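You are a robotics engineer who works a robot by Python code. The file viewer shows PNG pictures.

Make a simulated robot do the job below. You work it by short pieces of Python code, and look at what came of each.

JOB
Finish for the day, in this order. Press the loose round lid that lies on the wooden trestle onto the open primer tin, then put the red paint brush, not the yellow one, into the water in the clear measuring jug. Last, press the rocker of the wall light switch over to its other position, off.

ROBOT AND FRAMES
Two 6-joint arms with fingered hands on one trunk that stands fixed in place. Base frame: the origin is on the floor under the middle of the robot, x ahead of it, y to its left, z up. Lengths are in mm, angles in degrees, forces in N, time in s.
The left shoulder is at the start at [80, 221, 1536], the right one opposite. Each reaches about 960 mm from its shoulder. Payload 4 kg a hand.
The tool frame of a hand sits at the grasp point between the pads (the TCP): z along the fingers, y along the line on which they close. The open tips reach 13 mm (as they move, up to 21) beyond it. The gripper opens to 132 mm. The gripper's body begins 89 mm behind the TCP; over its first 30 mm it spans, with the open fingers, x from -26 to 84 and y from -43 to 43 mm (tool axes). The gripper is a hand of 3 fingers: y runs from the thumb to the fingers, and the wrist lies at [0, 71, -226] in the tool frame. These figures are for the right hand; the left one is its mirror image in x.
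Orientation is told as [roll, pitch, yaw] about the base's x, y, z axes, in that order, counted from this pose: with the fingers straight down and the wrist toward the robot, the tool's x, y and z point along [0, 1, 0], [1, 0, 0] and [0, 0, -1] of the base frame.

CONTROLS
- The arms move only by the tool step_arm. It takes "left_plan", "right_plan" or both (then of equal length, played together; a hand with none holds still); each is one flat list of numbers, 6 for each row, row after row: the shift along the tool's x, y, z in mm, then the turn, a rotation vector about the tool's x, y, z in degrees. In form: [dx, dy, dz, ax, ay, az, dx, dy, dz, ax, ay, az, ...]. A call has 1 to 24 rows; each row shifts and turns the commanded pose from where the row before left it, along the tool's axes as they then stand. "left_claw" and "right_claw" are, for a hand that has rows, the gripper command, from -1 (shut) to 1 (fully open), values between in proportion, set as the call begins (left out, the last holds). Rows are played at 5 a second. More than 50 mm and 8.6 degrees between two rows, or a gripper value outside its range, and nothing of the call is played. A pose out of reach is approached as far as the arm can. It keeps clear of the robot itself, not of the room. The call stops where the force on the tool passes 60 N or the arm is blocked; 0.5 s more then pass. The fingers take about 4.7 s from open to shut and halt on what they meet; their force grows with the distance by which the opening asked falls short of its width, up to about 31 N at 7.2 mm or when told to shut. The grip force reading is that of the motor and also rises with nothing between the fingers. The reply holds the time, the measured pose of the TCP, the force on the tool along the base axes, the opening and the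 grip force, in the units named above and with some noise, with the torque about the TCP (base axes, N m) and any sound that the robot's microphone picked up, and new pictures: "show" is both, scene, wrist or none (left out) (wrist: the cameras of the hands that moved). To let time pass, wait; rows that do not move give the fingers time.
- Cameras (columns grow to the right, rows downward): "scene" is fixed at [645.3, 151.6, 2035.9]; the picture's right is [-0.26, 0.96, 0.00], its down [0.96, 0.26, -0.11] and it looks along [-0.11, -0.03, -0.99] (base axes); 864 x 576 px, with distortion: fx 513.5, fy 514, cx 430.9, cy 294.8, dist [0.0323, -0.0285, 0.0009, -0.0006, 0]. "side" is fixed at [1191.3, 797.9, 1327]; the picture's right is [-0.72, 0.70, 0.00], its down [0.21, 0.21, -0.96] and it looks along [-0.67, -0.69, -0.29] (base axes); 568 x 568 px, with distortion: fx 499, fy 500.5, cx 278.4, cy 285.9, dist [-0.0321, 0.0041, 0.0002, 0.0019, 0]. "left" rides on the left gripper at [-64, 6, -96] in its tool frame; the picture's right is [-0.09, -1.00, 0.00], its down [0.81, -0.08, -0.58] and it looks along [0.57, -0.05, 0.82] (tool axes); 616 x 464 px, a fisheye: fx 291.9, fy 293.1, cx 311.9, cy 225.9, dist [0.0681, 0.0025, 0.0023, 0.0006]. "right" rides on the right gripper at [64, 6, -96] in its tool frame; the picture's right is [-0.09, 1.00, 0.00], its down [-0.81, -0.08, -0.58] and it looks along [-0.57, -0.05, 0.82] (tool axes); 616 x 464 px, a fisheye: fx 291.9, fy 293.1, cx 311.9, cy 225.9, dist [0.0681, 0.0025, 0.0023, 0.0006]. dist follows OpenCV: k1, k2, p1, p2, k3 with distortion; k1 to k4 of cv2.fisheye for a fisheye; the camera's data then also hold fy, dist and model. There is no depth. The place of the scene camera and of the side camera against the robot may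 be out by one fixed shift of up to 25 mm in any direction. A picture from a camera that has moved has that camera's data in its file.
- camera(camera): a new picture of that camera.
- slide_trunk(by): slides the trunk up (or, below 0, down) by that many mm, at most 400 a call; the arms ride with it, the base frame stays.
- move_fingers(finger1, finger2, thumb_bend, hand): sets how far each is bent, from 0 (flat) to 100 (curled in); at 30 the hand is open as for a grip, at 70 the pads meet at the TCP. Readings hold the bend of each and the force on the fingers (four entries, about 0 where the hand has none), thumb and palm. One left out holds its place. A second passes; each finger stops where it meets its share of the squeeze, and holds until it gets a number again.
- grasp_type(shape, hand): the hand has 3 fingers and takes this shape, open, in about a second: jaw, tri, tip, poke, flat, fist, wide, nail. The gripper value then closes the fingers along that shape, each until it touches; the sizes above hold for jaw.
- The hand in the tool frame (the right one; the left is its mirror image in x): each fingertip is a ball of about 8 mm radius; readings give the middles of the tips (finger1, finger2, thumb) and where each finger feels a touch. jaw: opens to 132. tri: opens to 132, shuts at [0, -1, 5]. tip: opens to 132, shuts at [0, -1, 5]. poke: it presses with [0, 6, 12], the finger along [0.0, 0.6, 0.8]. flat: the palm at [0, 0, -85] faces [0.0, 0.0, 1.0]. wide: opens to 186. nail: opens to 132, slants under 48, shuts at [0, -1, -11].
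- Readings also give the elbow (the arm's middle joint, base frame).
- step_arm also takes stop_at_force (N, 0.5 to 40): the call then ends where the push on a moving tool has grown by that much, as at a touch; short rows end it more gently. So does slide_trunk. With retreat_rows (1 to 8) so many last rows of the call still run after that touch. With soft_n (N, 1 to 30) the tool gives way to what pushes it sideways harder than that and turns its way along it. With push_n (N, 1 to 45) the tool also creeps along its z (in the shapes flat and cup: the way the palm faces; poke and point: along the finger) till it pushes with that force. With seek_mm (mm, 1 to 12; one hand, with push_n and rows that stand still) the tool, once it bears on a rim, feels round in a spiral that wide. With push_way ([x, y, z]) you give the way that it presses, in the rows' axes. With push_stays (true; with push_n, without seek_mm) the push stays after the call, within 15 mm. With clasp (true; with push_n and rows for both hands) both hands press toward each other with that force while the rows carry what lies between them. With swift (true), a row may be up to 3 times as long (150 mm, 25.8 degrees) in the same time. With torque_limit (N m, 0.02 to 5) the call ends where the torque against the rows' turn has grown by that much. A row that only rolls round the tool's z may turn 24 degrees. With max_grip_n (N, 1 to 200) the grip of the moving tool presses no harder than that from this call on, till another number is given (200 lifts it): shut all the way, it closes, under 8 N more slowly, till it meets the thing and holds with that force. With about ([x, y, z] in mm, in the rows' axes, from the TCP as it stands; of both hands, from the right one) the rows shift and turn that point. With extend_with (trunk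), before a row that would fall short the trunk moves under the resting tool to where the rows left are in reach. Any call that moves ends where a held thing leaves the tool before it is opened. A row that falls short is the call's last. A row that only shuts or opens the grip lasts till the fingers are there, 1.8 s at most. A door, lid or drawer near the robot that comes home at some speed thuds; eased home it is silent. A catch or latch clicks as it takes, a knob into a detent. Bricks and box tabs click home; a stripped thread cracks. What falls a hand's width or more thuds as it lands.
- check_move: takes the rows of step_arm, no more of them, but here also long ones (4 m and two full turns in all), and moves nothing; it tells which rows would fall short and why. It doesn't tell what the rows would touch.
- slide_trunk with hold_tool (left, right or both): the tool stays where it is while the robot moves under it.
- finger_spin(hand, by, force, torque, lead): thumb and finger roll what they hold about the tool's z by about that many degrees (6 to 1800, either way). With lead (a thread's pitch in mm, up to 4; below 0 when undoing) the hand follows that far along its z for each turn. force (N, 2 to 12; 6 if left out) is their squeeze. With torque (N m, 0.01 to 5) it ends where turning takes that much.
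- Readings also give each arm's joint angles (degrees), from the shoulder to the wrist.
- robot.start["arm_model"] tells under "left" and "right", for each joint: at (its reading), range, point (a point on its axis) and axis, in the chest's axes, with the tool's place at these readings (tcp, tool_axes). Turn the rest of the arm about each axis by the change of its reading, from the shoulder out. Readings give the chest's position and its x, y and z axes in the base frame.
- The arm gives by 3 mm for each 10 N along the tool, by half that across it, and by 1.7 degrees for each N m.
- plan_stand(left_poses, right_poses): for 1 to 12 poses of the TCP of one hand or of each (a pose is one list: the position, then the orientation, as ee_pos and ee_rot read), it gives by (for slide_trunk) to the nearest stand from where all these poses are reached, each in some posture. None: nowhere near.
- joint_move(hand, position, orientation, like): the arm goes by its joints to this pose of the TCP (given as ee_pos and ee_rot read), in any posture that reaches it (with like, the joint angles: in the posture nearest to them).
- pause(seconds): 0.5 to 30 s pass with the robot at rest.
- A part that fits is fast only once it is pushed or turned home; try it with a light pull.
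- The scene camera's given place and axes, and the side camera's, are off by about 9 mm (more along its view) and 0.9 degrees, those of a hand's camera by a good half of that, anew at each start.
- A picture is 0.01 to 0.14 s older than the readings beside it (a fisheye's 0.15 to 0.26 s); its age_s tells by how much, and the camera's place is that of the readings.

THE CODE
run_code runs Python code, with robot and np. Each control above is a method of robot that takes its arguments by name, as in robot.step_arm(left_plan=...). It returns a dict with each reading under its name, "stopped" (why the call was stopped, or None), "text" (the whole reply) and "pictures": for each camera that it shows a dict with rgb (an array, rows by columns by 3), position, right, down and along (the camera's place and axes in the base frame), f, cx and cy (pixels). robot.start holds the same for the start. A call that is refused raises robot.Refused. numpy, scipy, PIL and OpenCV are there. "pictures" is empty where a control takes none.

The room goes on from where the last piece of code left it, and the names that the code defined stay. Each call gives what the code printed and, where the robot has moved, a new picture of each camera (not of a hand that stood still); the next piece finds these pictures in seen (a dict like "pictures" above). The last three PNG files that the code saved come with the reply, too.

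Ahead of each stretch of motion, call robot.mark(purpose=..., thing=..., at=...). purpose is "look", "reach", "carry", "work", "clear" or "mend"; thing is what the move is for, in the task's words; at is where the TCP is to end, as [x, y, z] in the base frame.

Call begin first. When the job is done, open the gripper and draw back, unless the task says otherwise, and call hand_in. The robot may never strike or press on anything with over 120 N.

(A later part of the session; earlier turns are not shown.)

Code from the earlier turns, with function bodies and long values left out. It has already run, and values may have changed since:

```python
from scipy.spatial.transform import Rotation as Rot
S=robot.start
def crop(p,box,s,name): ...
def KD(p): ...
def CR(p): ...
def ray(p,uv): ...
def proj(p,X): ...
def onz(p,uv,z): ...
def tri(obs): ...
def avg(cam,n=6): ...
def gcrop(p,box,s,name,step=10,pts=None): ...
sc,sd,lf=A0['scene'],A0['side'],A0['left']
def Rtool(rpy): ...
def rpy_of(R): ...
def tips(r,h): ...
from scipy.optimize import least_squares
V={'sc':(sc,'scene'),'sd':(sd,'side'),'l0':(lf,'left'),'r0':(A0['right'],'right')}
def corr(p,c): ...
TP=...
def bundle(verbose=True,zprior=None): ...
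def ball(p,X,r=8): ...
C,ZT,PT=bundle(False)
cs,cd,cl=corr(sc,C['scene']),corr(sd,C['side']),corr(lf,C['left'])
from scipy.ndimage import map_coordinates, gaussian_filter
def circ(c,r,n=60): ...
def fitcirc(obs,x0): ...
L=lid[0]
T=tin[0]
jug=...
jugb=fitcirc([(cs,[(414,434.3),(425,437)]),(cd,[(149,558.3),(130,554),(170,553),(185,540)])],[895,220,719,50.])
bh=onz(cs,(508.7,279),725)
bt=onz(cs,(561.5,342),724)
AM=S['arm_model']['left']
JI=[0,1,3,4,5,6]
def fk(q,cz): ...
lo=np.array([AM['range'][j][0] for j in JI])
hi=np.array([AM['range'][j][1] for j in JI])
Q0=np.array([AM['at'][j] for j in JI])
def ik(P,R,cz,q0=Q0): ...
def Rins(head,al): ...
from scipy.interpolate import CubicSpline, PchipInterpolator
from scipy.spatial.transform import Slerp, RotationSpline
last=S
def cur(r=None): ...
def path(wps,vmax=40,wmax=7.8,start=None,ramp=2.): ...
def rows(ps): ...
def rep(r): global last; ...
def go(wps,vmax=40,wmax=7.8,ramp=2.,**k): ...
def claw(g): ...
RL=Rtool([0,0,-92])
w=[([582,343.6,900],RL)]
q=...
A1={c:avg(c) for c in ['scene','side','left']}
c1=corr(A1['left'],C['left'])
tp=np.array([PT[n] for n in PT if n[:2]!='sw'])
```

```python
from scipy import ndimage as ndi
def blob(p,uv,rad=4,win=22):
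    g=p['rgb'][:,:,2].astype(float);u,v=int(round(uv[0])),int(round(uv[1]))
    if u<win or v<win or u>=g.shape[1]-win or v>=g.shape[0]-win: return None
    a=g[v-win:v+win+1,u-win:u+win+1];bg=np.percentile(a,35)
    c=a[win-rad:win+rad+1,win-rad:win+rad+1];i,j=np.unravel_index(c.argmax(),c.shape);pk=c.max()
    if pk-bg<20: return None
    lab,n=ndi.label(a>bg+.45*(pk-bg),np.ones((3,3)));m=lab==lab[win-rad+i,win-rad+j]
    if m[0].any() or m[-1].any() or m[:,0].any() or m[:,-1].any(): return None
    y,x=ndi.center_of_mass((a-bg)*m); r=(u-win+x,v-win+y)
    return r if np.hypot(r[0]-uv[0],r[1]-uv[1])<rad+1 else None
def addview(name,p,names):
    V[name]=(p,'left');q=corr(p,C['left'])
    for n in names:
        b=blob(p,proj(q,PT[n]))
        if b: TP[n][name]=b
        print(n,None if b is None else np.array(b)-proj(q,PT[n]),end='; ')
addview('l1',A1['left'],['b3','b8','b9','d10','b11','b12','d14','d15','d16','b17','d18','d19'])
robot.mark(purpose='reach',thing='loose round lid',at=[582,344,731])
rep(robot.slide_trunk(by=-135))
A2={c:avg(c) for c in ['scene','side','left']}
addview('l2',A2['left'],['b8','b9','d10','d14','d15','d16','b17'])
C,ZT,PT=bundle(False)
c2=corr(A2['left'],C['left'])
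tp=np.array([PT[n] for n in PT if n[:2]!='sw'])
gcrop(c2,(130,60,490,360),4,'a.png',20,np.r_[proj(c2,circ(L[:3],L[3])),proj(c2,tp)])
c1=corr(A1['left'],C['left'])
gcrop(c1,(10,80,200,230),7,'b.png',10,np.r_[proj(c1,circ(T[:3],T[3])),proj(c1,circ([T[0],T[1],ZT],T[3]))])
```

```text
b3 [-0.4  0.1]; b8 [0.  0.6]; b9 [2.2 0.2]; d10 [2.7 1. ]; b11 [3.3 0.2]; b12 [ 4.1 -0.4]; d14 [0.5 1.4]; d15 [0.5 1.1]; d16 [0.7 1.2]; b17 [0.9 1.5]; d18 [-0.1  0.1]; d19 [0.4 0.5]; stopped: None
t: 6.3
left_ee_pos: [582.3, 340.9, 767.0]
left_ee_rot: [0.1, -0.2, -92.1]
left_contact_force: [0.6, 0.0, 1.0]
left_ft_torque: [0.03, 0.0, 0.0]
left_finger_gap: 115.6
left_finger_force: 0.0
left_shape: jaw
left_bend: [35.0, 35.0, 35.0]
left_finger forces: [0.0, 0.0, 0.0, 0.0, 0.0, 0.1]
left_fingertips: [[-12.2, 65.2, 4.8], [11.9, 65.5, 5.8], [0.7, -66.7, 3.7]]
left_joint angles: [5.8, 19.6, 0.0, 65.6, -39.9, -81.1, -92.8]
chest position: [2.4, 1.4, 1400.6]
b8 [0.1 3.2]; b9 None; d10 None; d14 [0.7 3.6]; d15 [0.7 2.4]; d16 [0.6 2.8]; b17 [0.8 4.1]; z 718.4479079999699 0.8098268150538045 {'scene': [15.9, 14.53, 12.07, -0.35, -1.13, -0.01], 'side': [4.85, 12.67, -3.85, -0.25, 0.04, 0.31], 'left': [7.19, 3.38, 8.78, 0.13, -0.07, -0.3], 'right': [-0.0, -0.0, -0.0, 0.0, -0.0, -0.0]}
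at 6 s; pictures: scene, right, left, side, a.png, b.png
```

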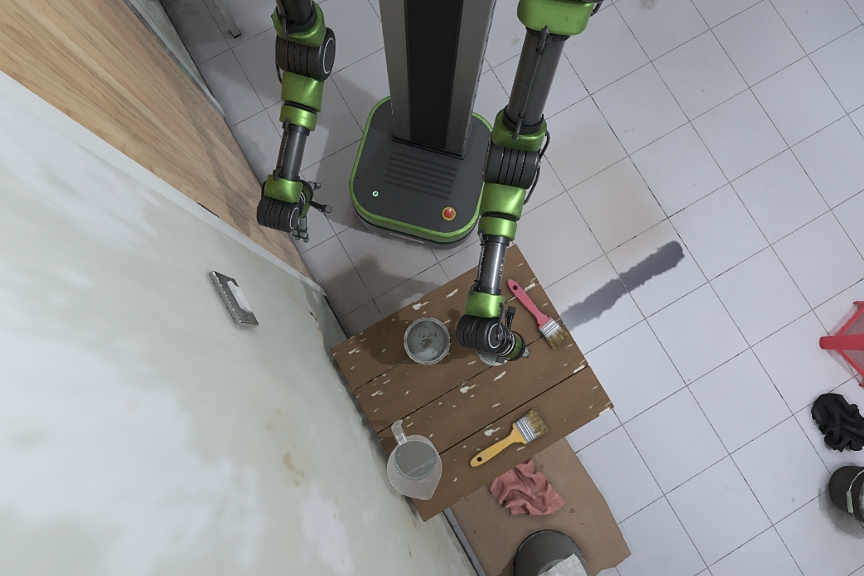

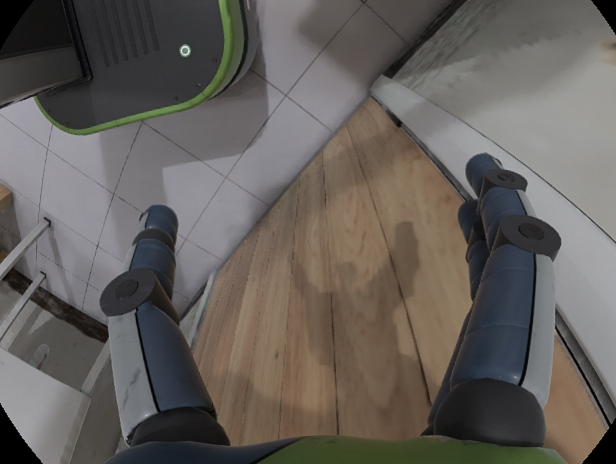

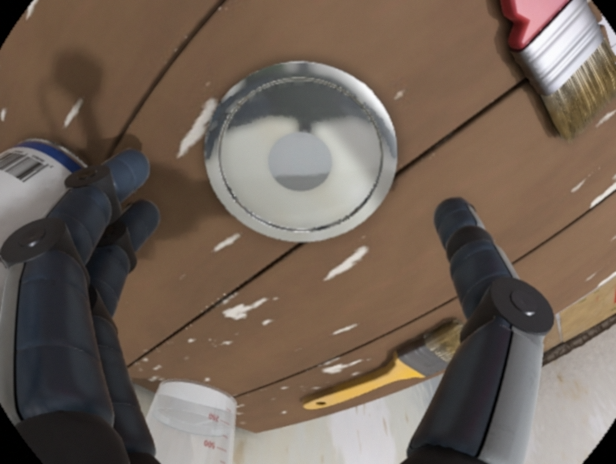

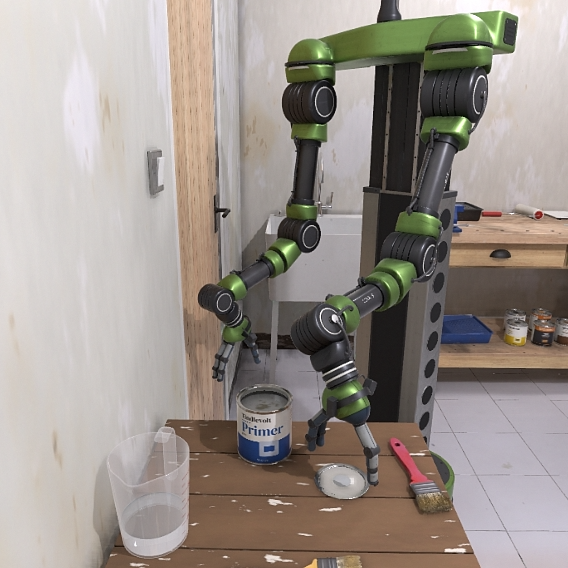

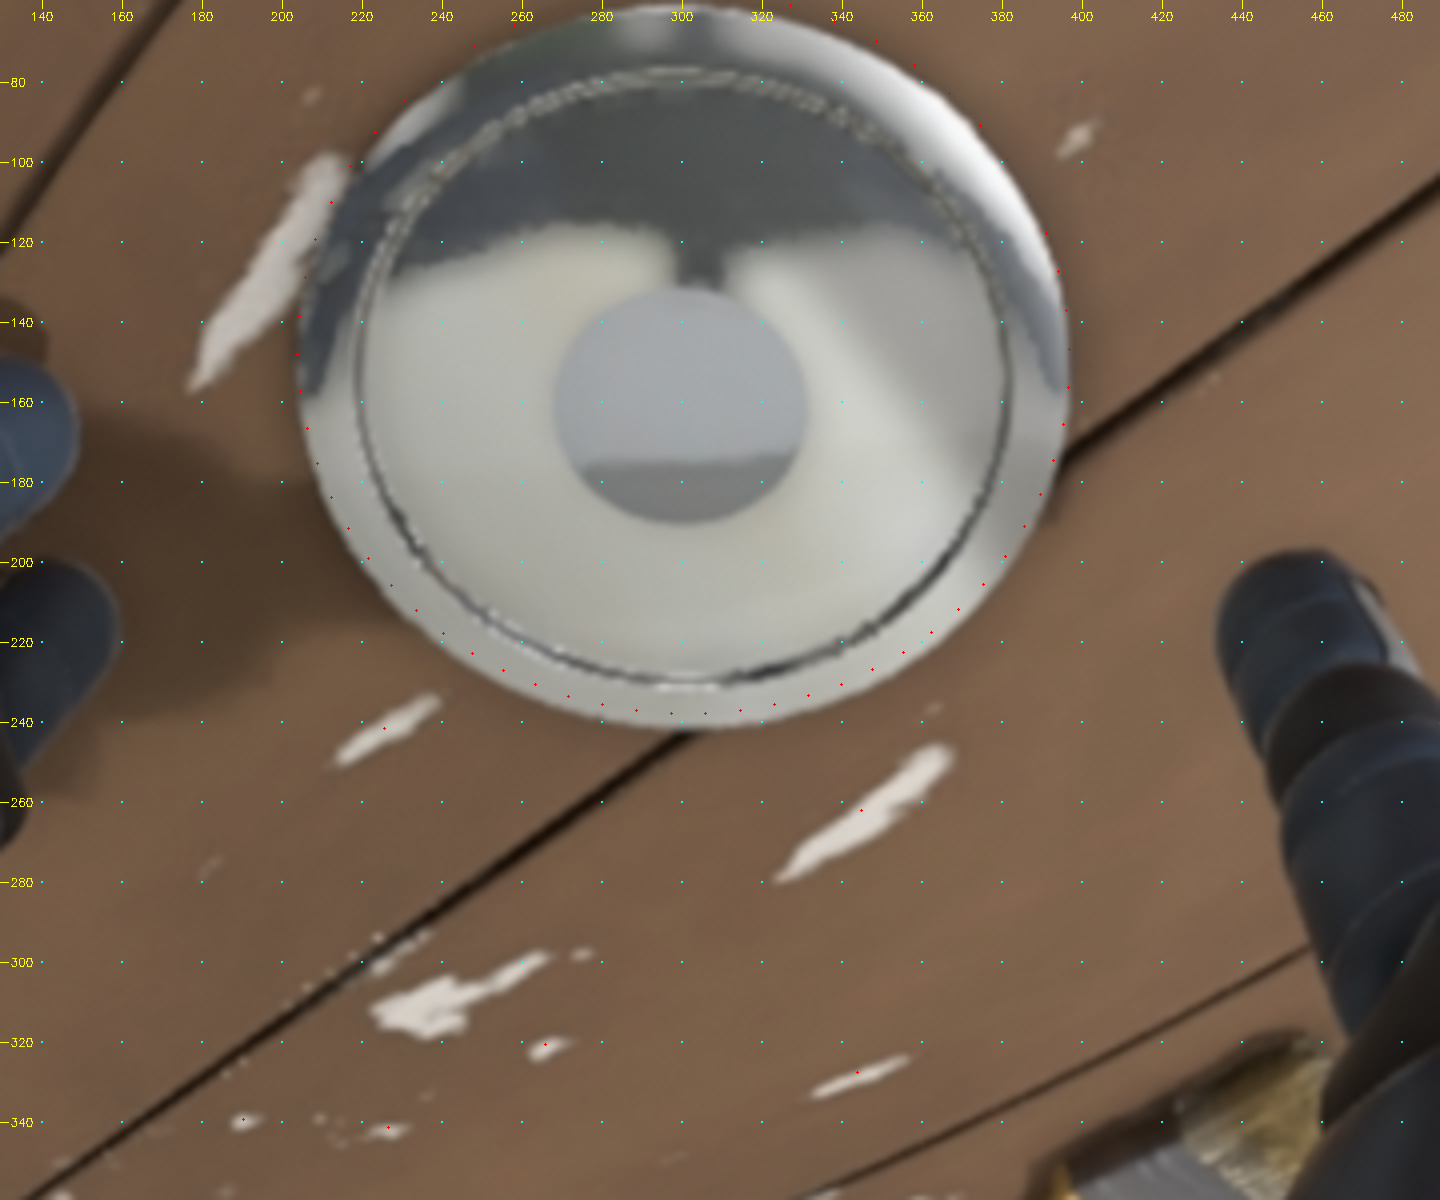

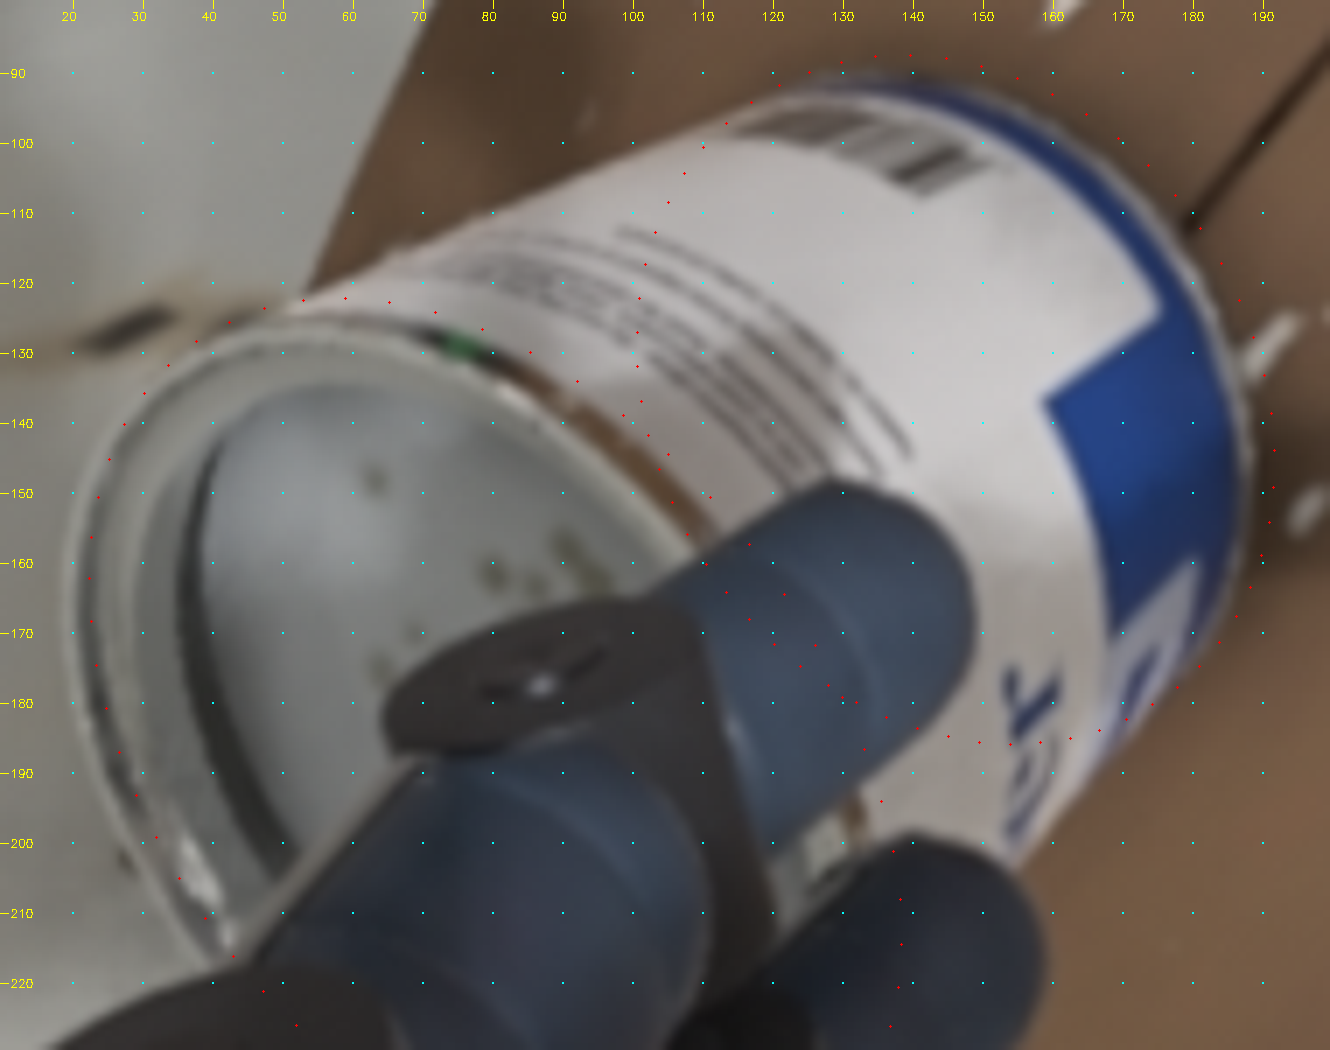

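```python
cs,cd=corr(sc,C['scene']),corr(sd,C['side'])
def edgepts(p,c,r,span=8,n=48):
    f=p['rgb'].astype(float); g=(f[:,:,0]-f[:,:,2])
    cc=proj(p,np.array(c)); out=[]
    for q in proj(p,circ(c,r,n)):
        d=(q-cc)/np.linalg.norm(q-cc); s=np.arange(-span,span+.01,.25); pts=q+s[:,None]*d
        v=ndi.gaussian_filter1d(map_coordinates(g,[pts[:,1],pts[:,0]],order=1),3,order=1); i=v.argmax()
        if v[i]>.8: out.append(pts[i])
    return np.array(out)
e1=edgepts(c1,L[:3],L[3],5);e2=edgepts(c2,L[:3],L[3],8);es=edgepts(cs,L[:3],L[3],3);ed=edgepts(cd,L[:3],L[3],3)
print(fitcirc([(c1,e1),(c2,e2)],L),fitcirc([(cs,es),(cd,ed)],L))
L,s=fitcirc([(c1,e1),(c2,e2),(cs,es),(cd,ed)],L);print(L,s,ZT)
print('centre',tri([(cs,(494.2,345.5)),(cd,(341.8,480.4)),(c1,(303.7,104.7)),(c2,(299.5,161.5))]))
T,s=fitcirc([(cs,[(403.3,340.5),(450.7,340.5),(427,316.6),(427,364.3)]),(cd,[(236.2,399),(292.3,398),(264.5,383.3),(264,413.7)]),(c1,[(18.5,168),(23,143),(35,130),(57,124),(80,128),(100,141),(22,190),(33,212)])],T);print(T,s)
gcrop(corr(A2['side'],C['side']),(295,400,395,510),10,'a.png',10,np.vstack([proj(cd,circ(L[:3],L[3]))]+[ball(cd,X) for X in tips(last,'left')]))
```

```text
(array([582.7, 343.6, 723.4,  49.2]), np.float64(0.795731062273997)) (array([582.9, 343.1, 721.4,  49.8]), np.float64(0.3210805885662881))
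[583.3 343.5 722.   49.7] 0.6309956311215182 718.4479079999699
centre (array([582.5, 343.2, 720.4]), [0.1, 0.2, 0.7, 0.5])
[618.5 176.6 835.   56. ] 0.985795282444243
at 6 s; pictures: a.png
```

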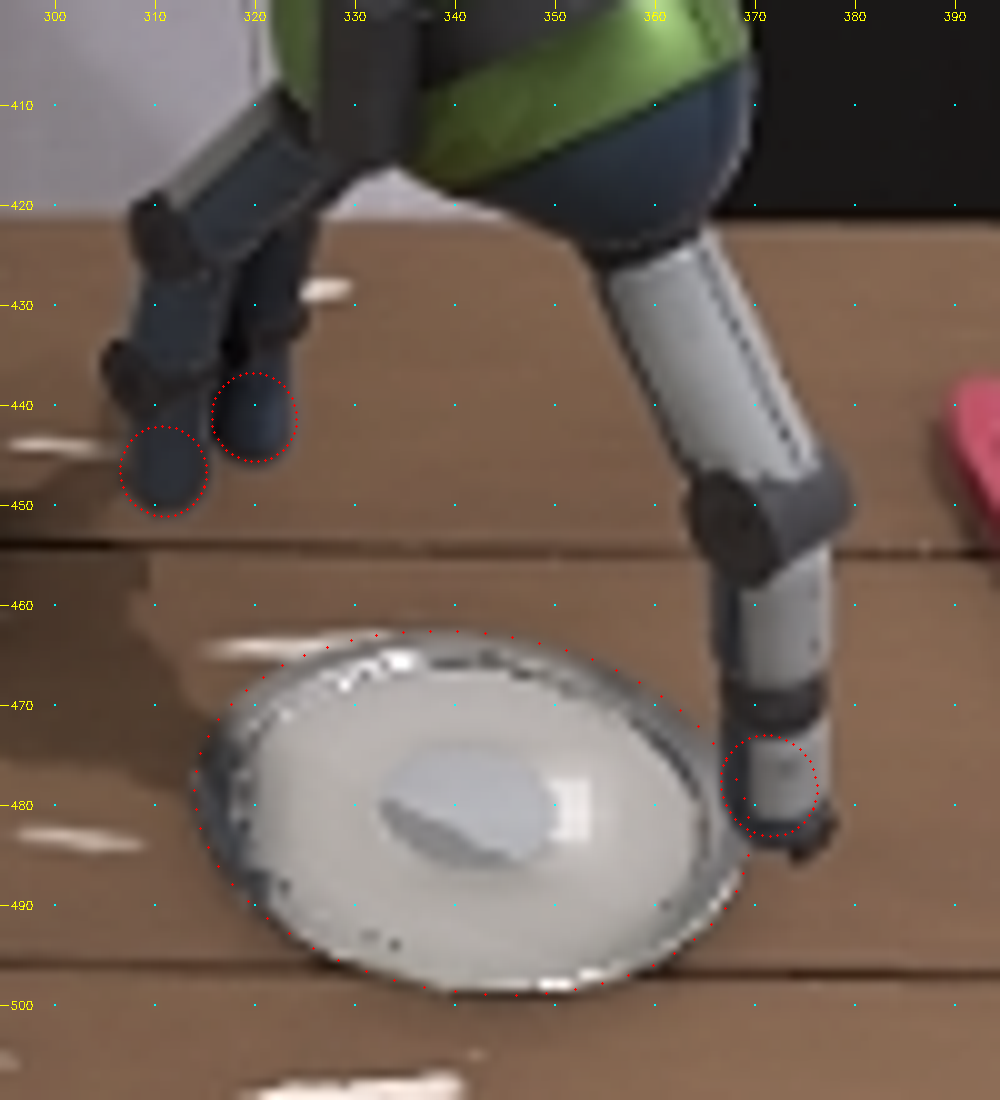

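```python
robot.mark(purpose='reach',thing='loose round lid',at=[583,344,731])
go([([583,343.8,745],RL),([583,343.8,727],RL)],vmax=5,ramp=1,stop_at_force=3,left_claw=claw(111))
```

```text
rows 10
stopped: stopped in row 10 (left hand): the force on the tool changed by as much as was asked; the commanded pose now lies on the row's line, as far along as the tool got
t: 8.8
left_ee_pos: [583.3, 344.0, 732.4]
left_ee_rot: [-0.1, 0.1, -92.2]
left_contact_force: [-0.2, -0.6, 1.9]
left_ft_torque: [0.02, 0.01, -0.01]
left_finger_gap: 112.0
left_finger_force: 0.0
left_shape: jaw
left_bend: [36.0, 36.0, 36.0]
left_finger forces: [0.0, 0.5, 0.0, 0.0, 0.3, 0.0]
left_fingertips: [[-12.0, 63.7, 4.0], [12.0, 63.8, 4.7], [0.8, -64.3, 3.3]]
left_touch: [-, [16.7, 68.2, 12.7], [-1.3, -65.1, 13.0]]
left_joint angles: [6.0, 21.8, 0.0, 56.4, -41.2, -75.7, -88.4]
left joints allow a turn about the tool's z of: [70.0, -60.0]
chest position: [2.7, 1.4, 1400.6]
stopped in row 10 (left hand): the force on the tool changed by as much as was asked; the commanded pose now lies on the row's line, as far along as the tool got
at 9 s; pictures: scene, left, side
```

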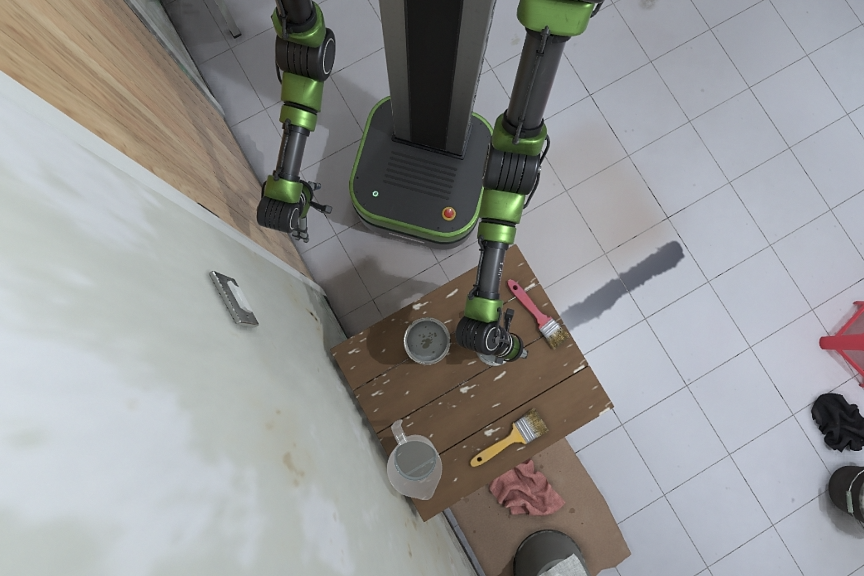

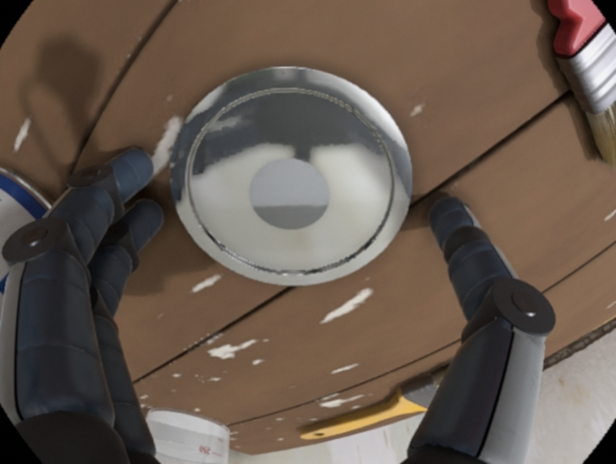

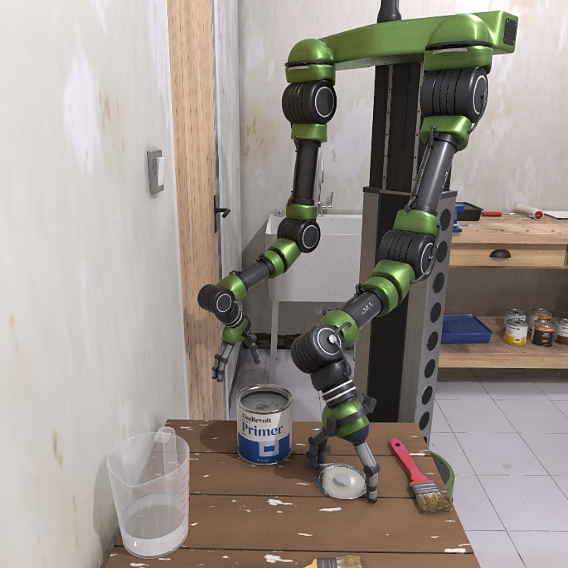

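```python
A3={'left':avg('left')}
addview('l3',A3['left'],['b8','d14','d15','d16','b17'])
r=rep(robot.step_arm(left_plan=[0]*6*6,left_claw=-1,max_grip_n=8,push_n=4))
```

```text
b8 None; d14 [0.7 4.8]; d15 [0.7 3.7]; d16 [0.8 4.1]; b17 None; stopped: None
t: 11.6
left_ee_pos: [583.6, 344.5, 732.4]
left_ee_rot: [0.0, 0.2, -92.2]
left_contact_force: [-0.7, 0.6, 4.3]
left_mean force: [-0.05, -0.15, 4.55]
left_ft_torque: [-0.06, 0.01, 0.03]
left_finger_gap: 93.7
left_finger_force: 5.0
left_shape: jaw
left_bend: [41.0, 42.0, 42.0]
left_finger forces: [2.0, 2.1, 0.1, 0.1, 3.3, 0.1]
left_fingertips: [[-12.2, 54.8, 5.8], [12.7, 54.9, 5.0], [-0.2, -54.7, 4.7]]
left_touch: [[-9.6, 52.2, 10.4], [11.4, 51.3, 10.8], [-0.7, -50.6, 10.1]]
left_joint angles: [6.0, 21.8, 0.0, 56.5, -41.3, -75.8, -88.4]
left joints allow a turn about the tool's z of: [70.0, -60.0]
chest position: [1.9, 1.0, 1400.7]
at 12 s; pictures: scene, left, side
```

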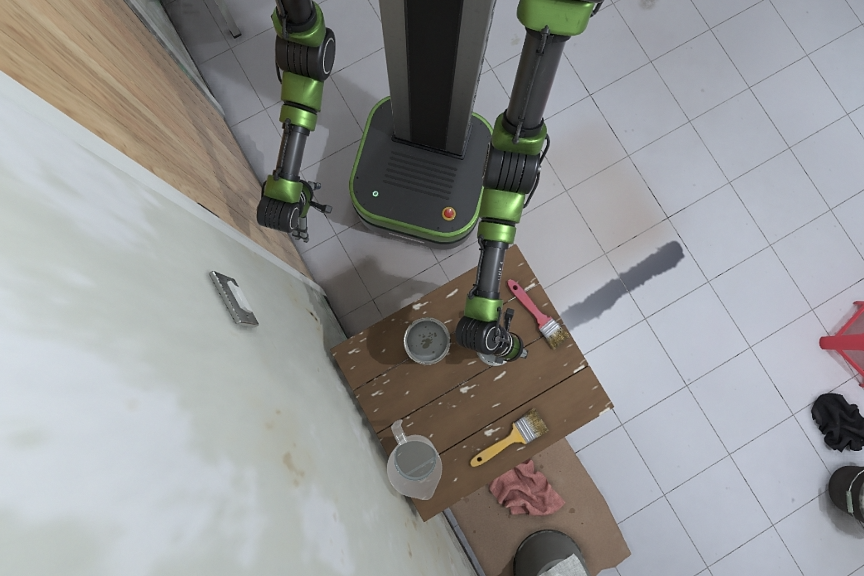

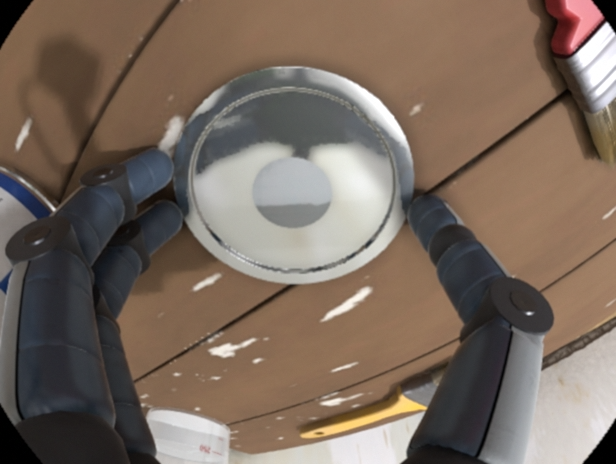

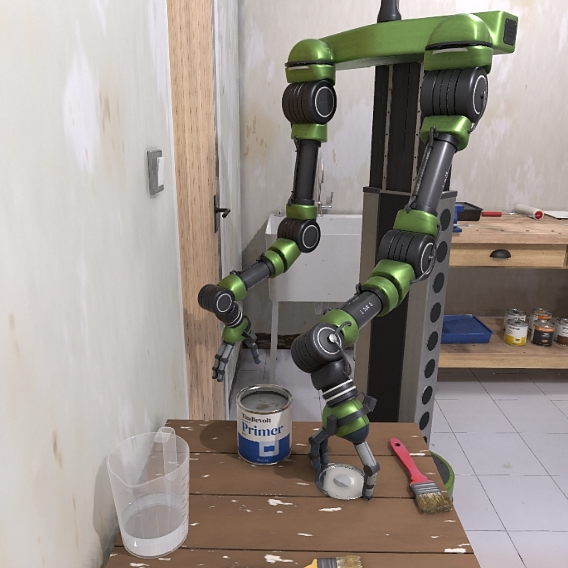

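```python
robot.mark(purpose='carry',thing='loose round lid',at=[619,177,850])
r=rep(robot.step_arm(left_plan=[0,0,-3,0,0,0, 0,0,-5,0,0,0, 0,0,-6,0,0,0]))
```

```text
stopped: stopped in row 3 (left hand): the held thing left the tool; the commanded pose is now the measured one
t: 12.7
left_ee_pos: [582.5, 344.5, 745.8]
left_ee_rot: [0.0, 0.2, -92.0]
left_contact_force: [-0.4, 0.0, 0.2]
left_ft_torque: [0.02, 0.04, -0.02]
left_finger_gap: 72.5
left_finger_force: 0.0
left_shape: jaw
left_bend: [47.0, 48.0, 50.0]
left_finger forces: [0.0, 0.1, 0.0, 0.0, 0.0, 0.1]
left_fingertips: [[-12.6, 45.7, 6.5], [12.7, 43.7, 4.5], [0.3, -42.3, 5.7]]
left_joint angles: [5.9, 20.9, 0.0, 59.9, -40.9, -77.8, -90.1]
left joints allow a turn about the tool's z of: [70.0, -80.0]
chest position: [2.2, 1.3, 1400.6]
stopped in row 3 (left hand): the held thing left the tool; the commanded pose is now the measured one
at 13 s; pictures: scene, left, side
```

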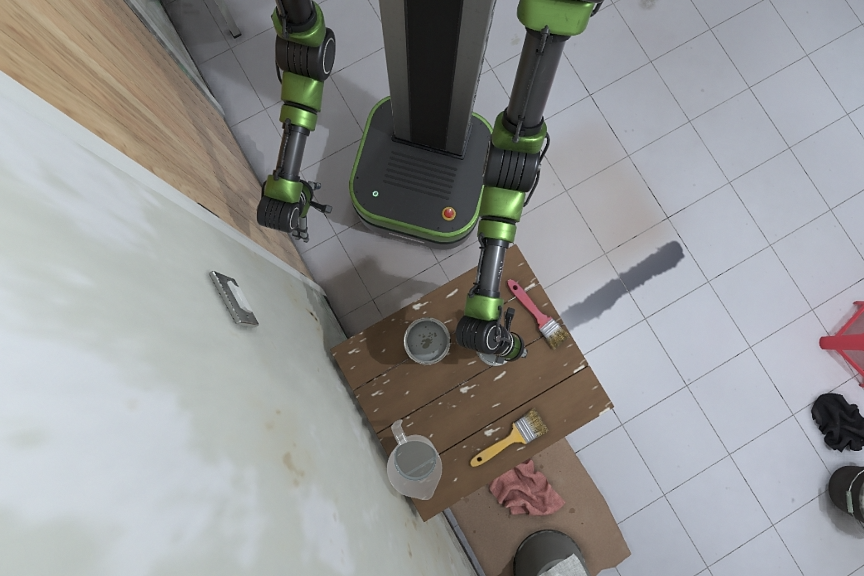

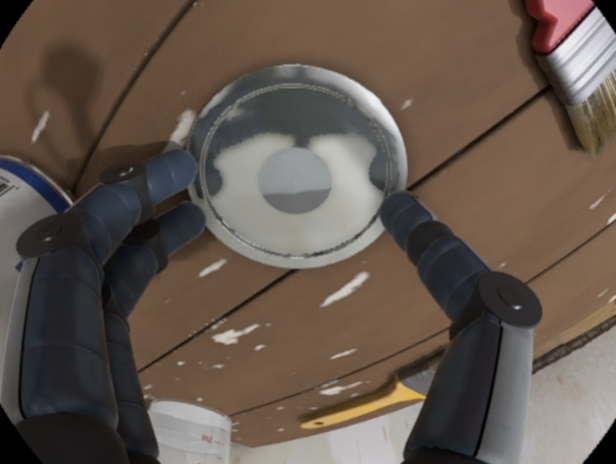

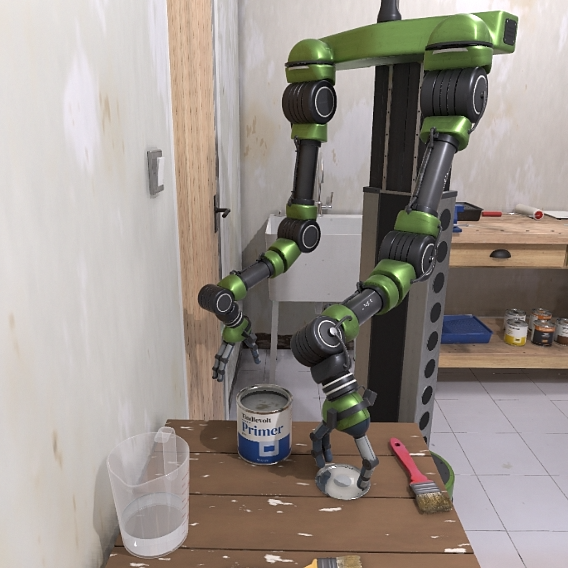

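```python
C,ZT,PT=bundle(False,(719.5,.4))
cs,cd=corr(sc,C['scene']),corr(sd,C['side'])
A4={'left':avg('left')}
c1,c2,c3,c4=[corr(a['left'],C['left']) for a in (A1,A2,A3,A4)]
e3=edgepts(c3,L[:3],L[3],9)
print(fitcirc([(c1,e1),(c2,e2),(c3,e3),(cs,es),(cd,ed)],L))
def lidnow(guess,z=723.3,p=None):
    p=p or corr(avg('left',3),C['left'])
    c=np.array([guess[0],guess[1],z])
    for span in (22,6):
        e=edgepts(p,c,49.5,span,72); X=onz(p,e,z)[:,:2]
        s=least_squares(lambda x:np.linalg.norm(X-x[:2],axis=1)-x[2],np.r_[c[:2],49.5],loss='cauchy',f_scale=.5); c=np.r_[s.x[:2],z]
    return c,s.x[2],p
print(lidnow(L,p=c4)[:2])
K0=PT['corner'][:2]; E1=PT['corner2'][:2]-K0; E1/=np.linalg.norm(E1); E2=np.array([-E1[1],E1[0]])
ab=lambda X:np.array([(np.array(X)[:2]-K0)@E1,(np.array(X)[:2]-K0)@E2])
xy=lambda a,b:K0+a*E1+b*E2
print(K0,E1*100,E2*100,'far corner',ab(onz(cs,(613.3,406.7),ZT)),'edge pts',[ab(onz(cs,u,ZT)) for u in [(450,280),(420,297.5),(560,314.5)]])
print('handle end',ab(onz(cs,(508.7,279),726)),ab(onz(cs,(506.7,283),726)),'hole',ab(PT['hole']),'lid',ab(L))
cl=corr(lf,C['left'])
print('edge by left cam',[ab(onz(cl,u,ZT)) for u in [(350,272.5),(236,166),(118,48),(260,322)]])
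wp=[(150,90),(125,35),(95,19),(25,19)]
gcrop(cs,(420,215,590,380),7,'a.png',10,np.vstack([proj(cs,circ(np.r_[xy(*w),723],49.7)) for w in wp+[(62,19)]]))
q=np.array([6,21,60,-41,-78,-90.])
for w_ in wp:
    q,e=ik(np.r_[xy(*w_),735],RL,1400.6,q);print(xy(*w_),q,e)
```

```text
z 719.3979198351293 0.36195131568691524 {'scene': [19.19, 16.08, 14.25, -0.42, -0.98, 0.01], 'side': [5.4, 12.83, -0.6, -0.25, 0.07, 0.32], 'left': [6.51, 3.44, 8.99, 0.09, -0.08, -0.31], 'right': [-0.0, 0.0, -0.0, 0.0, 0.0, 0.0]}
(array([583.4, 343.2, 723.5,  49.2]), np.float64(1.531273244425694))
(array([582.9, 344.3, 723.3]), np.float64(48.81800241370203))
[314.3 331.2] [ 70.8 -70.7] [70.7 70.8] far corner [  0.7 475.1] edge pts [array([194.4,  -2.1]), array([283.4,  -1.1]), array([ -4.5, 213.5])]
handle end [63.7 70.6] [73.4 76.9] hole [62.  96.4] lid [181.6 198.8]
edge by left cam [array([ 1.9, -0.9]), array([125.8,   0.3]), array([231.2,  -1.5]), array([  2.6, 106.1])]
[484.1 288.8] [ -0.4   4.   80.6 -40.2 -85.  -87.8] 4.281578646159857e-13
[427.5 267.6] [ -4.   -4.7  90.3 -40.  -88.  -85.7] 1.3755915342297693e-13
[395.  277.5] [ -2.7  -9.7  95.1 -40.  -87.  -86.7] 3.019997435815132e-13
[345.4 326.9] [  7.6 -16.8 101.2 -40.1 -79.7 -93.9] 2.8028852008278963e-13
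at 15 s; pictures: a.png
```

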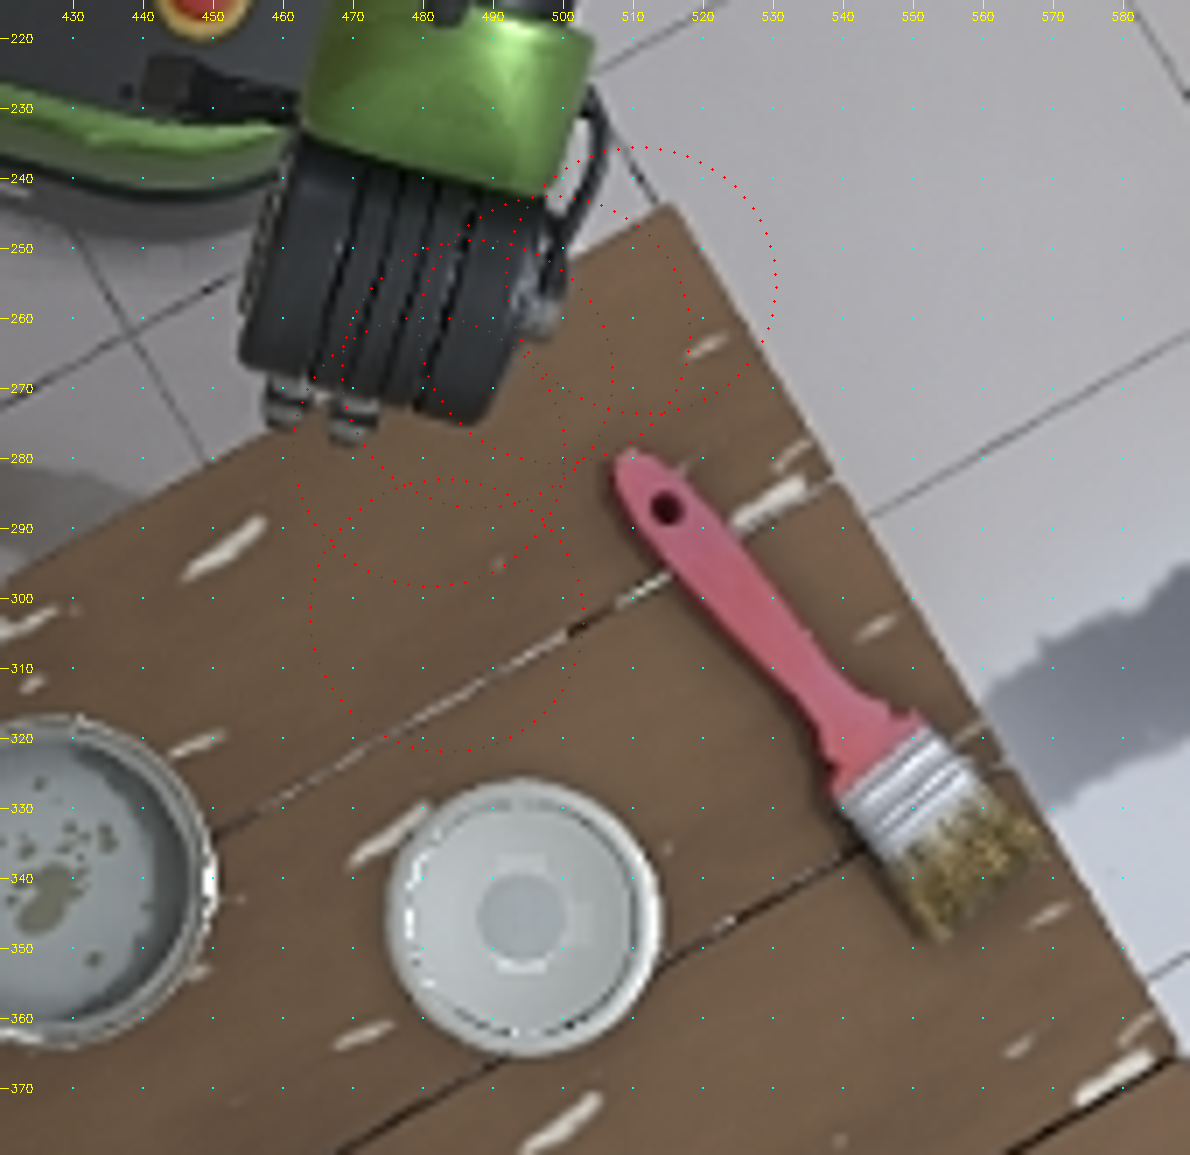

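```python
r=robot.camera(camera='left'); print(r.get('left_finger_gap'),r.get('left_fingertips'))
robot.mark(purpose='mend',thing='loose round lid',at=[350,330,735])
OFF=np.array([4.,2.])
go([(np.r_[np.array([583,344.3])+OFF,739],RL),(np.r_[np.array([583,344.3])+OFF,730],RL)],vmax=4,ramp=1,stop_at_force=3,left_claw=claw(16))
print(lidnow([583,344])[:2])
```

```text
None None
rows 6
stopped: stopped in row 6 (left hand): the force on the tool changed by as much as was asked; the commanded pose now lies on the row's line, as far along as the tool got
t: 16.6
left_ee_pos: [587.1, 345.9, 737.4]
left_ee_rot: [0.0, 0.2, -92.0]
left_contact_force: [-0.1, -0.9, 1.0]
left_ft_torque: [-0.01, 0.02, 0.01]
left_finger_gap: 16.5
left_finger_force: 0.1
left_shape: jaw
left_bend: [65.0, 65.0, 65.0]
left_finger forces: [0.0, 0.1, 0.1, 0.0, 0.3, 0.1]
left_fingertips: [[-11.8, 15.6, 5.2], [11.7, 16.0, 4.9], [0.5, -17.2, 4.0]]
left_touch: [-, -, [5.2, -18.5, 15.2]]
left_joint angles: [6.1, 22.3, 0.0, 56.4, -41.3, -76.1, -88.8]
left joints allow a turn about the tool's z of: [70.0, -60.0]
chest position: [2.6, 1.5, 1400.6]
stopped in row 6 (left hand): the force on the tool changed by as much as was asked; the commanded pose now lies on the row's line, as far along as the tool got
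(array([583.2, 344.6, 723.3]), np.float64(49.06594966560506))
at 17 s; pictures: scene, left, side
```

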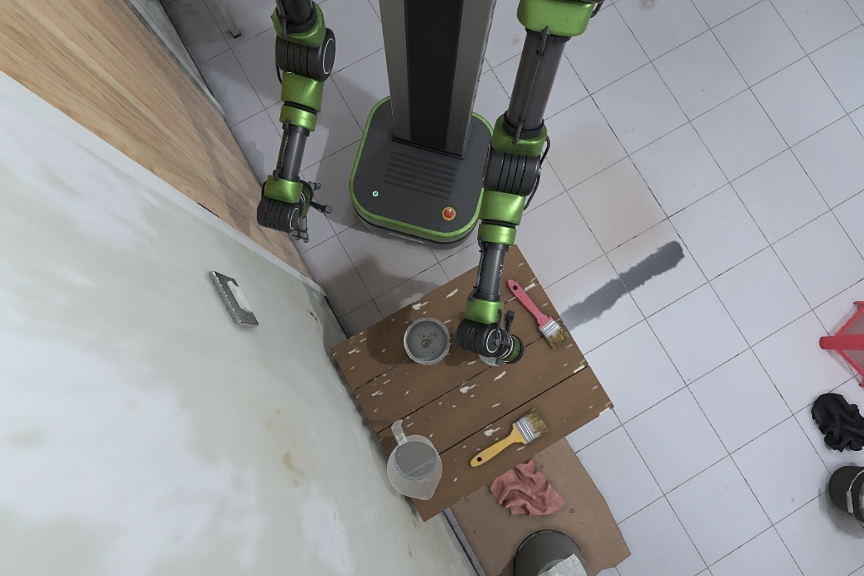

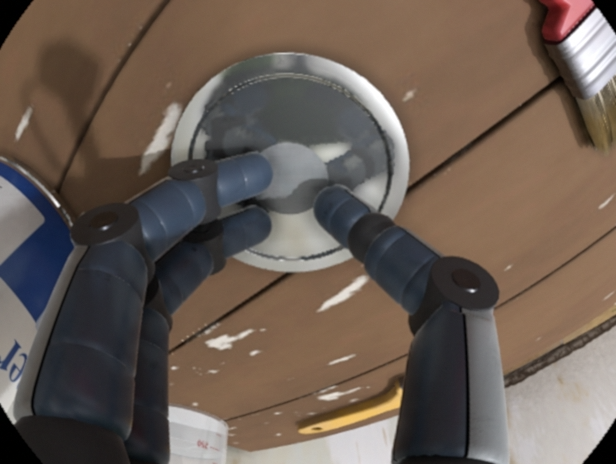

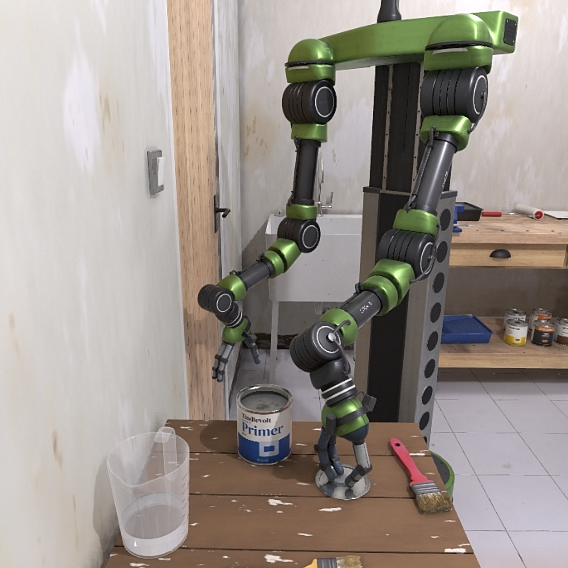

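```python
z=737.2
go([(np.r_[xy(150,95)+OFF,z],RL)],vmax=14,ramp=3,push_n=5)
c,rr,p=lidnow(cur()[0][:2]-OFF);print(c,rr,ab(c),cur()[0]-c)
```

```text
rows 11
stopped: None
t: 19.4
left_ee_pos: [492.5, 295.5, 737.1]
left_ee_rot: [0.1, -0.1, -92.1]
left_contact_force: [1.9, 1.2, 5.2]
left_ft_torque: [0.08, -0.02, -0.02]
left_finger_gap: 15.5
left_finger_force: 0.2
left_shape: jaw
left_bend: [65.0, 65.0, 66.0]
left_finger forces: [0.0, 0.1, 0.0, 0.0, 4.6, 0.0]
left_fingertips: [[-11.8, 15.6, 5.2], [11.7, 16.0, 4.9], [0.5, -17.2, 4.0]]
left_touch: [-, -, [2.1, -19.0, 15.0]]
left_joint angles: [0.5, 5.0, 0.0, 80.0, -40.2, -84.3, -88.8]
left joints allow a turn about the tool's z of: [70.0, -60.0]
chest position: [2.0, -1.4, 1400.9]
[494.9 295.8 723.3] 49.01115508021069 [152.8 102.5] [-2.4 -0.3 13.8]
at 19 s; pictures: scene, left, side
```

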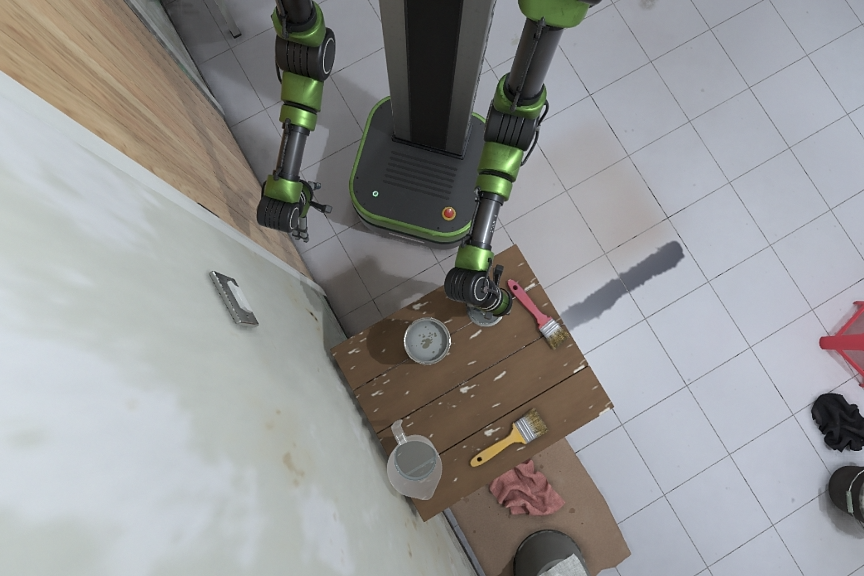

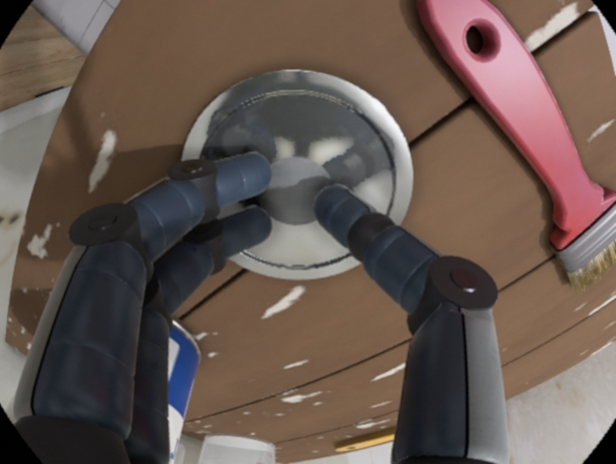

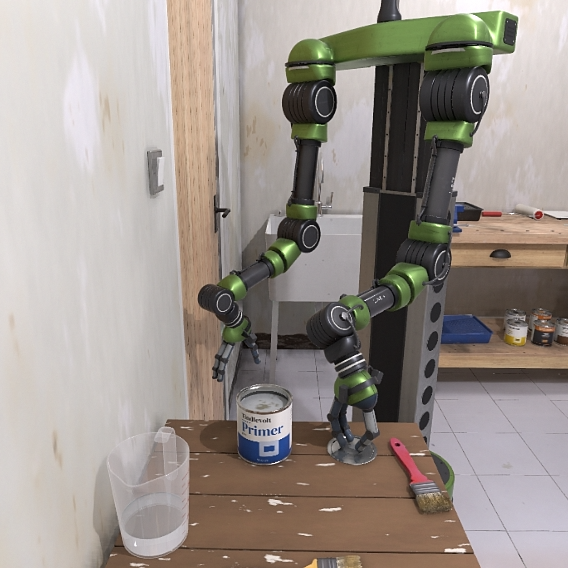

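```python
A5={'left':avg('left')}
z=737.1
OFF=np.array([-5.,-1.])
go([(np.r_[xy(128,42)+OFF,z],RL),(np.r_[xy(88,19)+OFF,z],RL)],vmax=14,ramp=2,push_n=5)
c,rr,p=lidnow(cur()[0][:2]-OFF);print(c,rr,ab(c),cur()[0]-c)
edge=np.array([np.r_[xy(a,0),ZT] for a in range(0,200,8)]+[np.r_[xy(0,b),ZT] for b in range(0,200,8)])
gcrop(p,(0,0,616,464),2,'a.png',40,np.r_[proj(p,circ(c,rr)),proj(p,edge)])
```

```text
rows 11
stopped: None
t: 22.1
left_ee_pos: [385.2, 280.1, 736.6]
left_ee_rot: [0.1, -0.2, -92.1]
left_contact_force: [1.4, -2.0, 4.9]
left_ft_torque: [0.04, -0.07, -0.03]
left_finger_gap: 16.5
left_finger_force: 0.1
left_shape: jaw
left_bend: [65.0, 65.0, 65.0]
left_finger forces: [0.0, 0.0, 0.1, 0.0, 5.1, 0.1]
left_fingertips: [[-11.8, 15.6, 5.2], [11.7, 16.0, 4.9], [0.2, -16.2, 4.2]]
left_touch: [-, -, [1.8, -16.7, 13.7]]
left_joint angles: [-2.1, -11.4, 0.0, 97.0, -40.0, -86.4, -87.2]
left joints allow a turn about the tool's z of: [70.0, -50.0]
chest position: [0.5, -1.3, 1401.2]
[393.9 285.  723.3] 48.336948644833626 [88.9 23.6] [-8.7 -4.9 13.3]
at 22 s; pictures: scene, left, side, a.png
```

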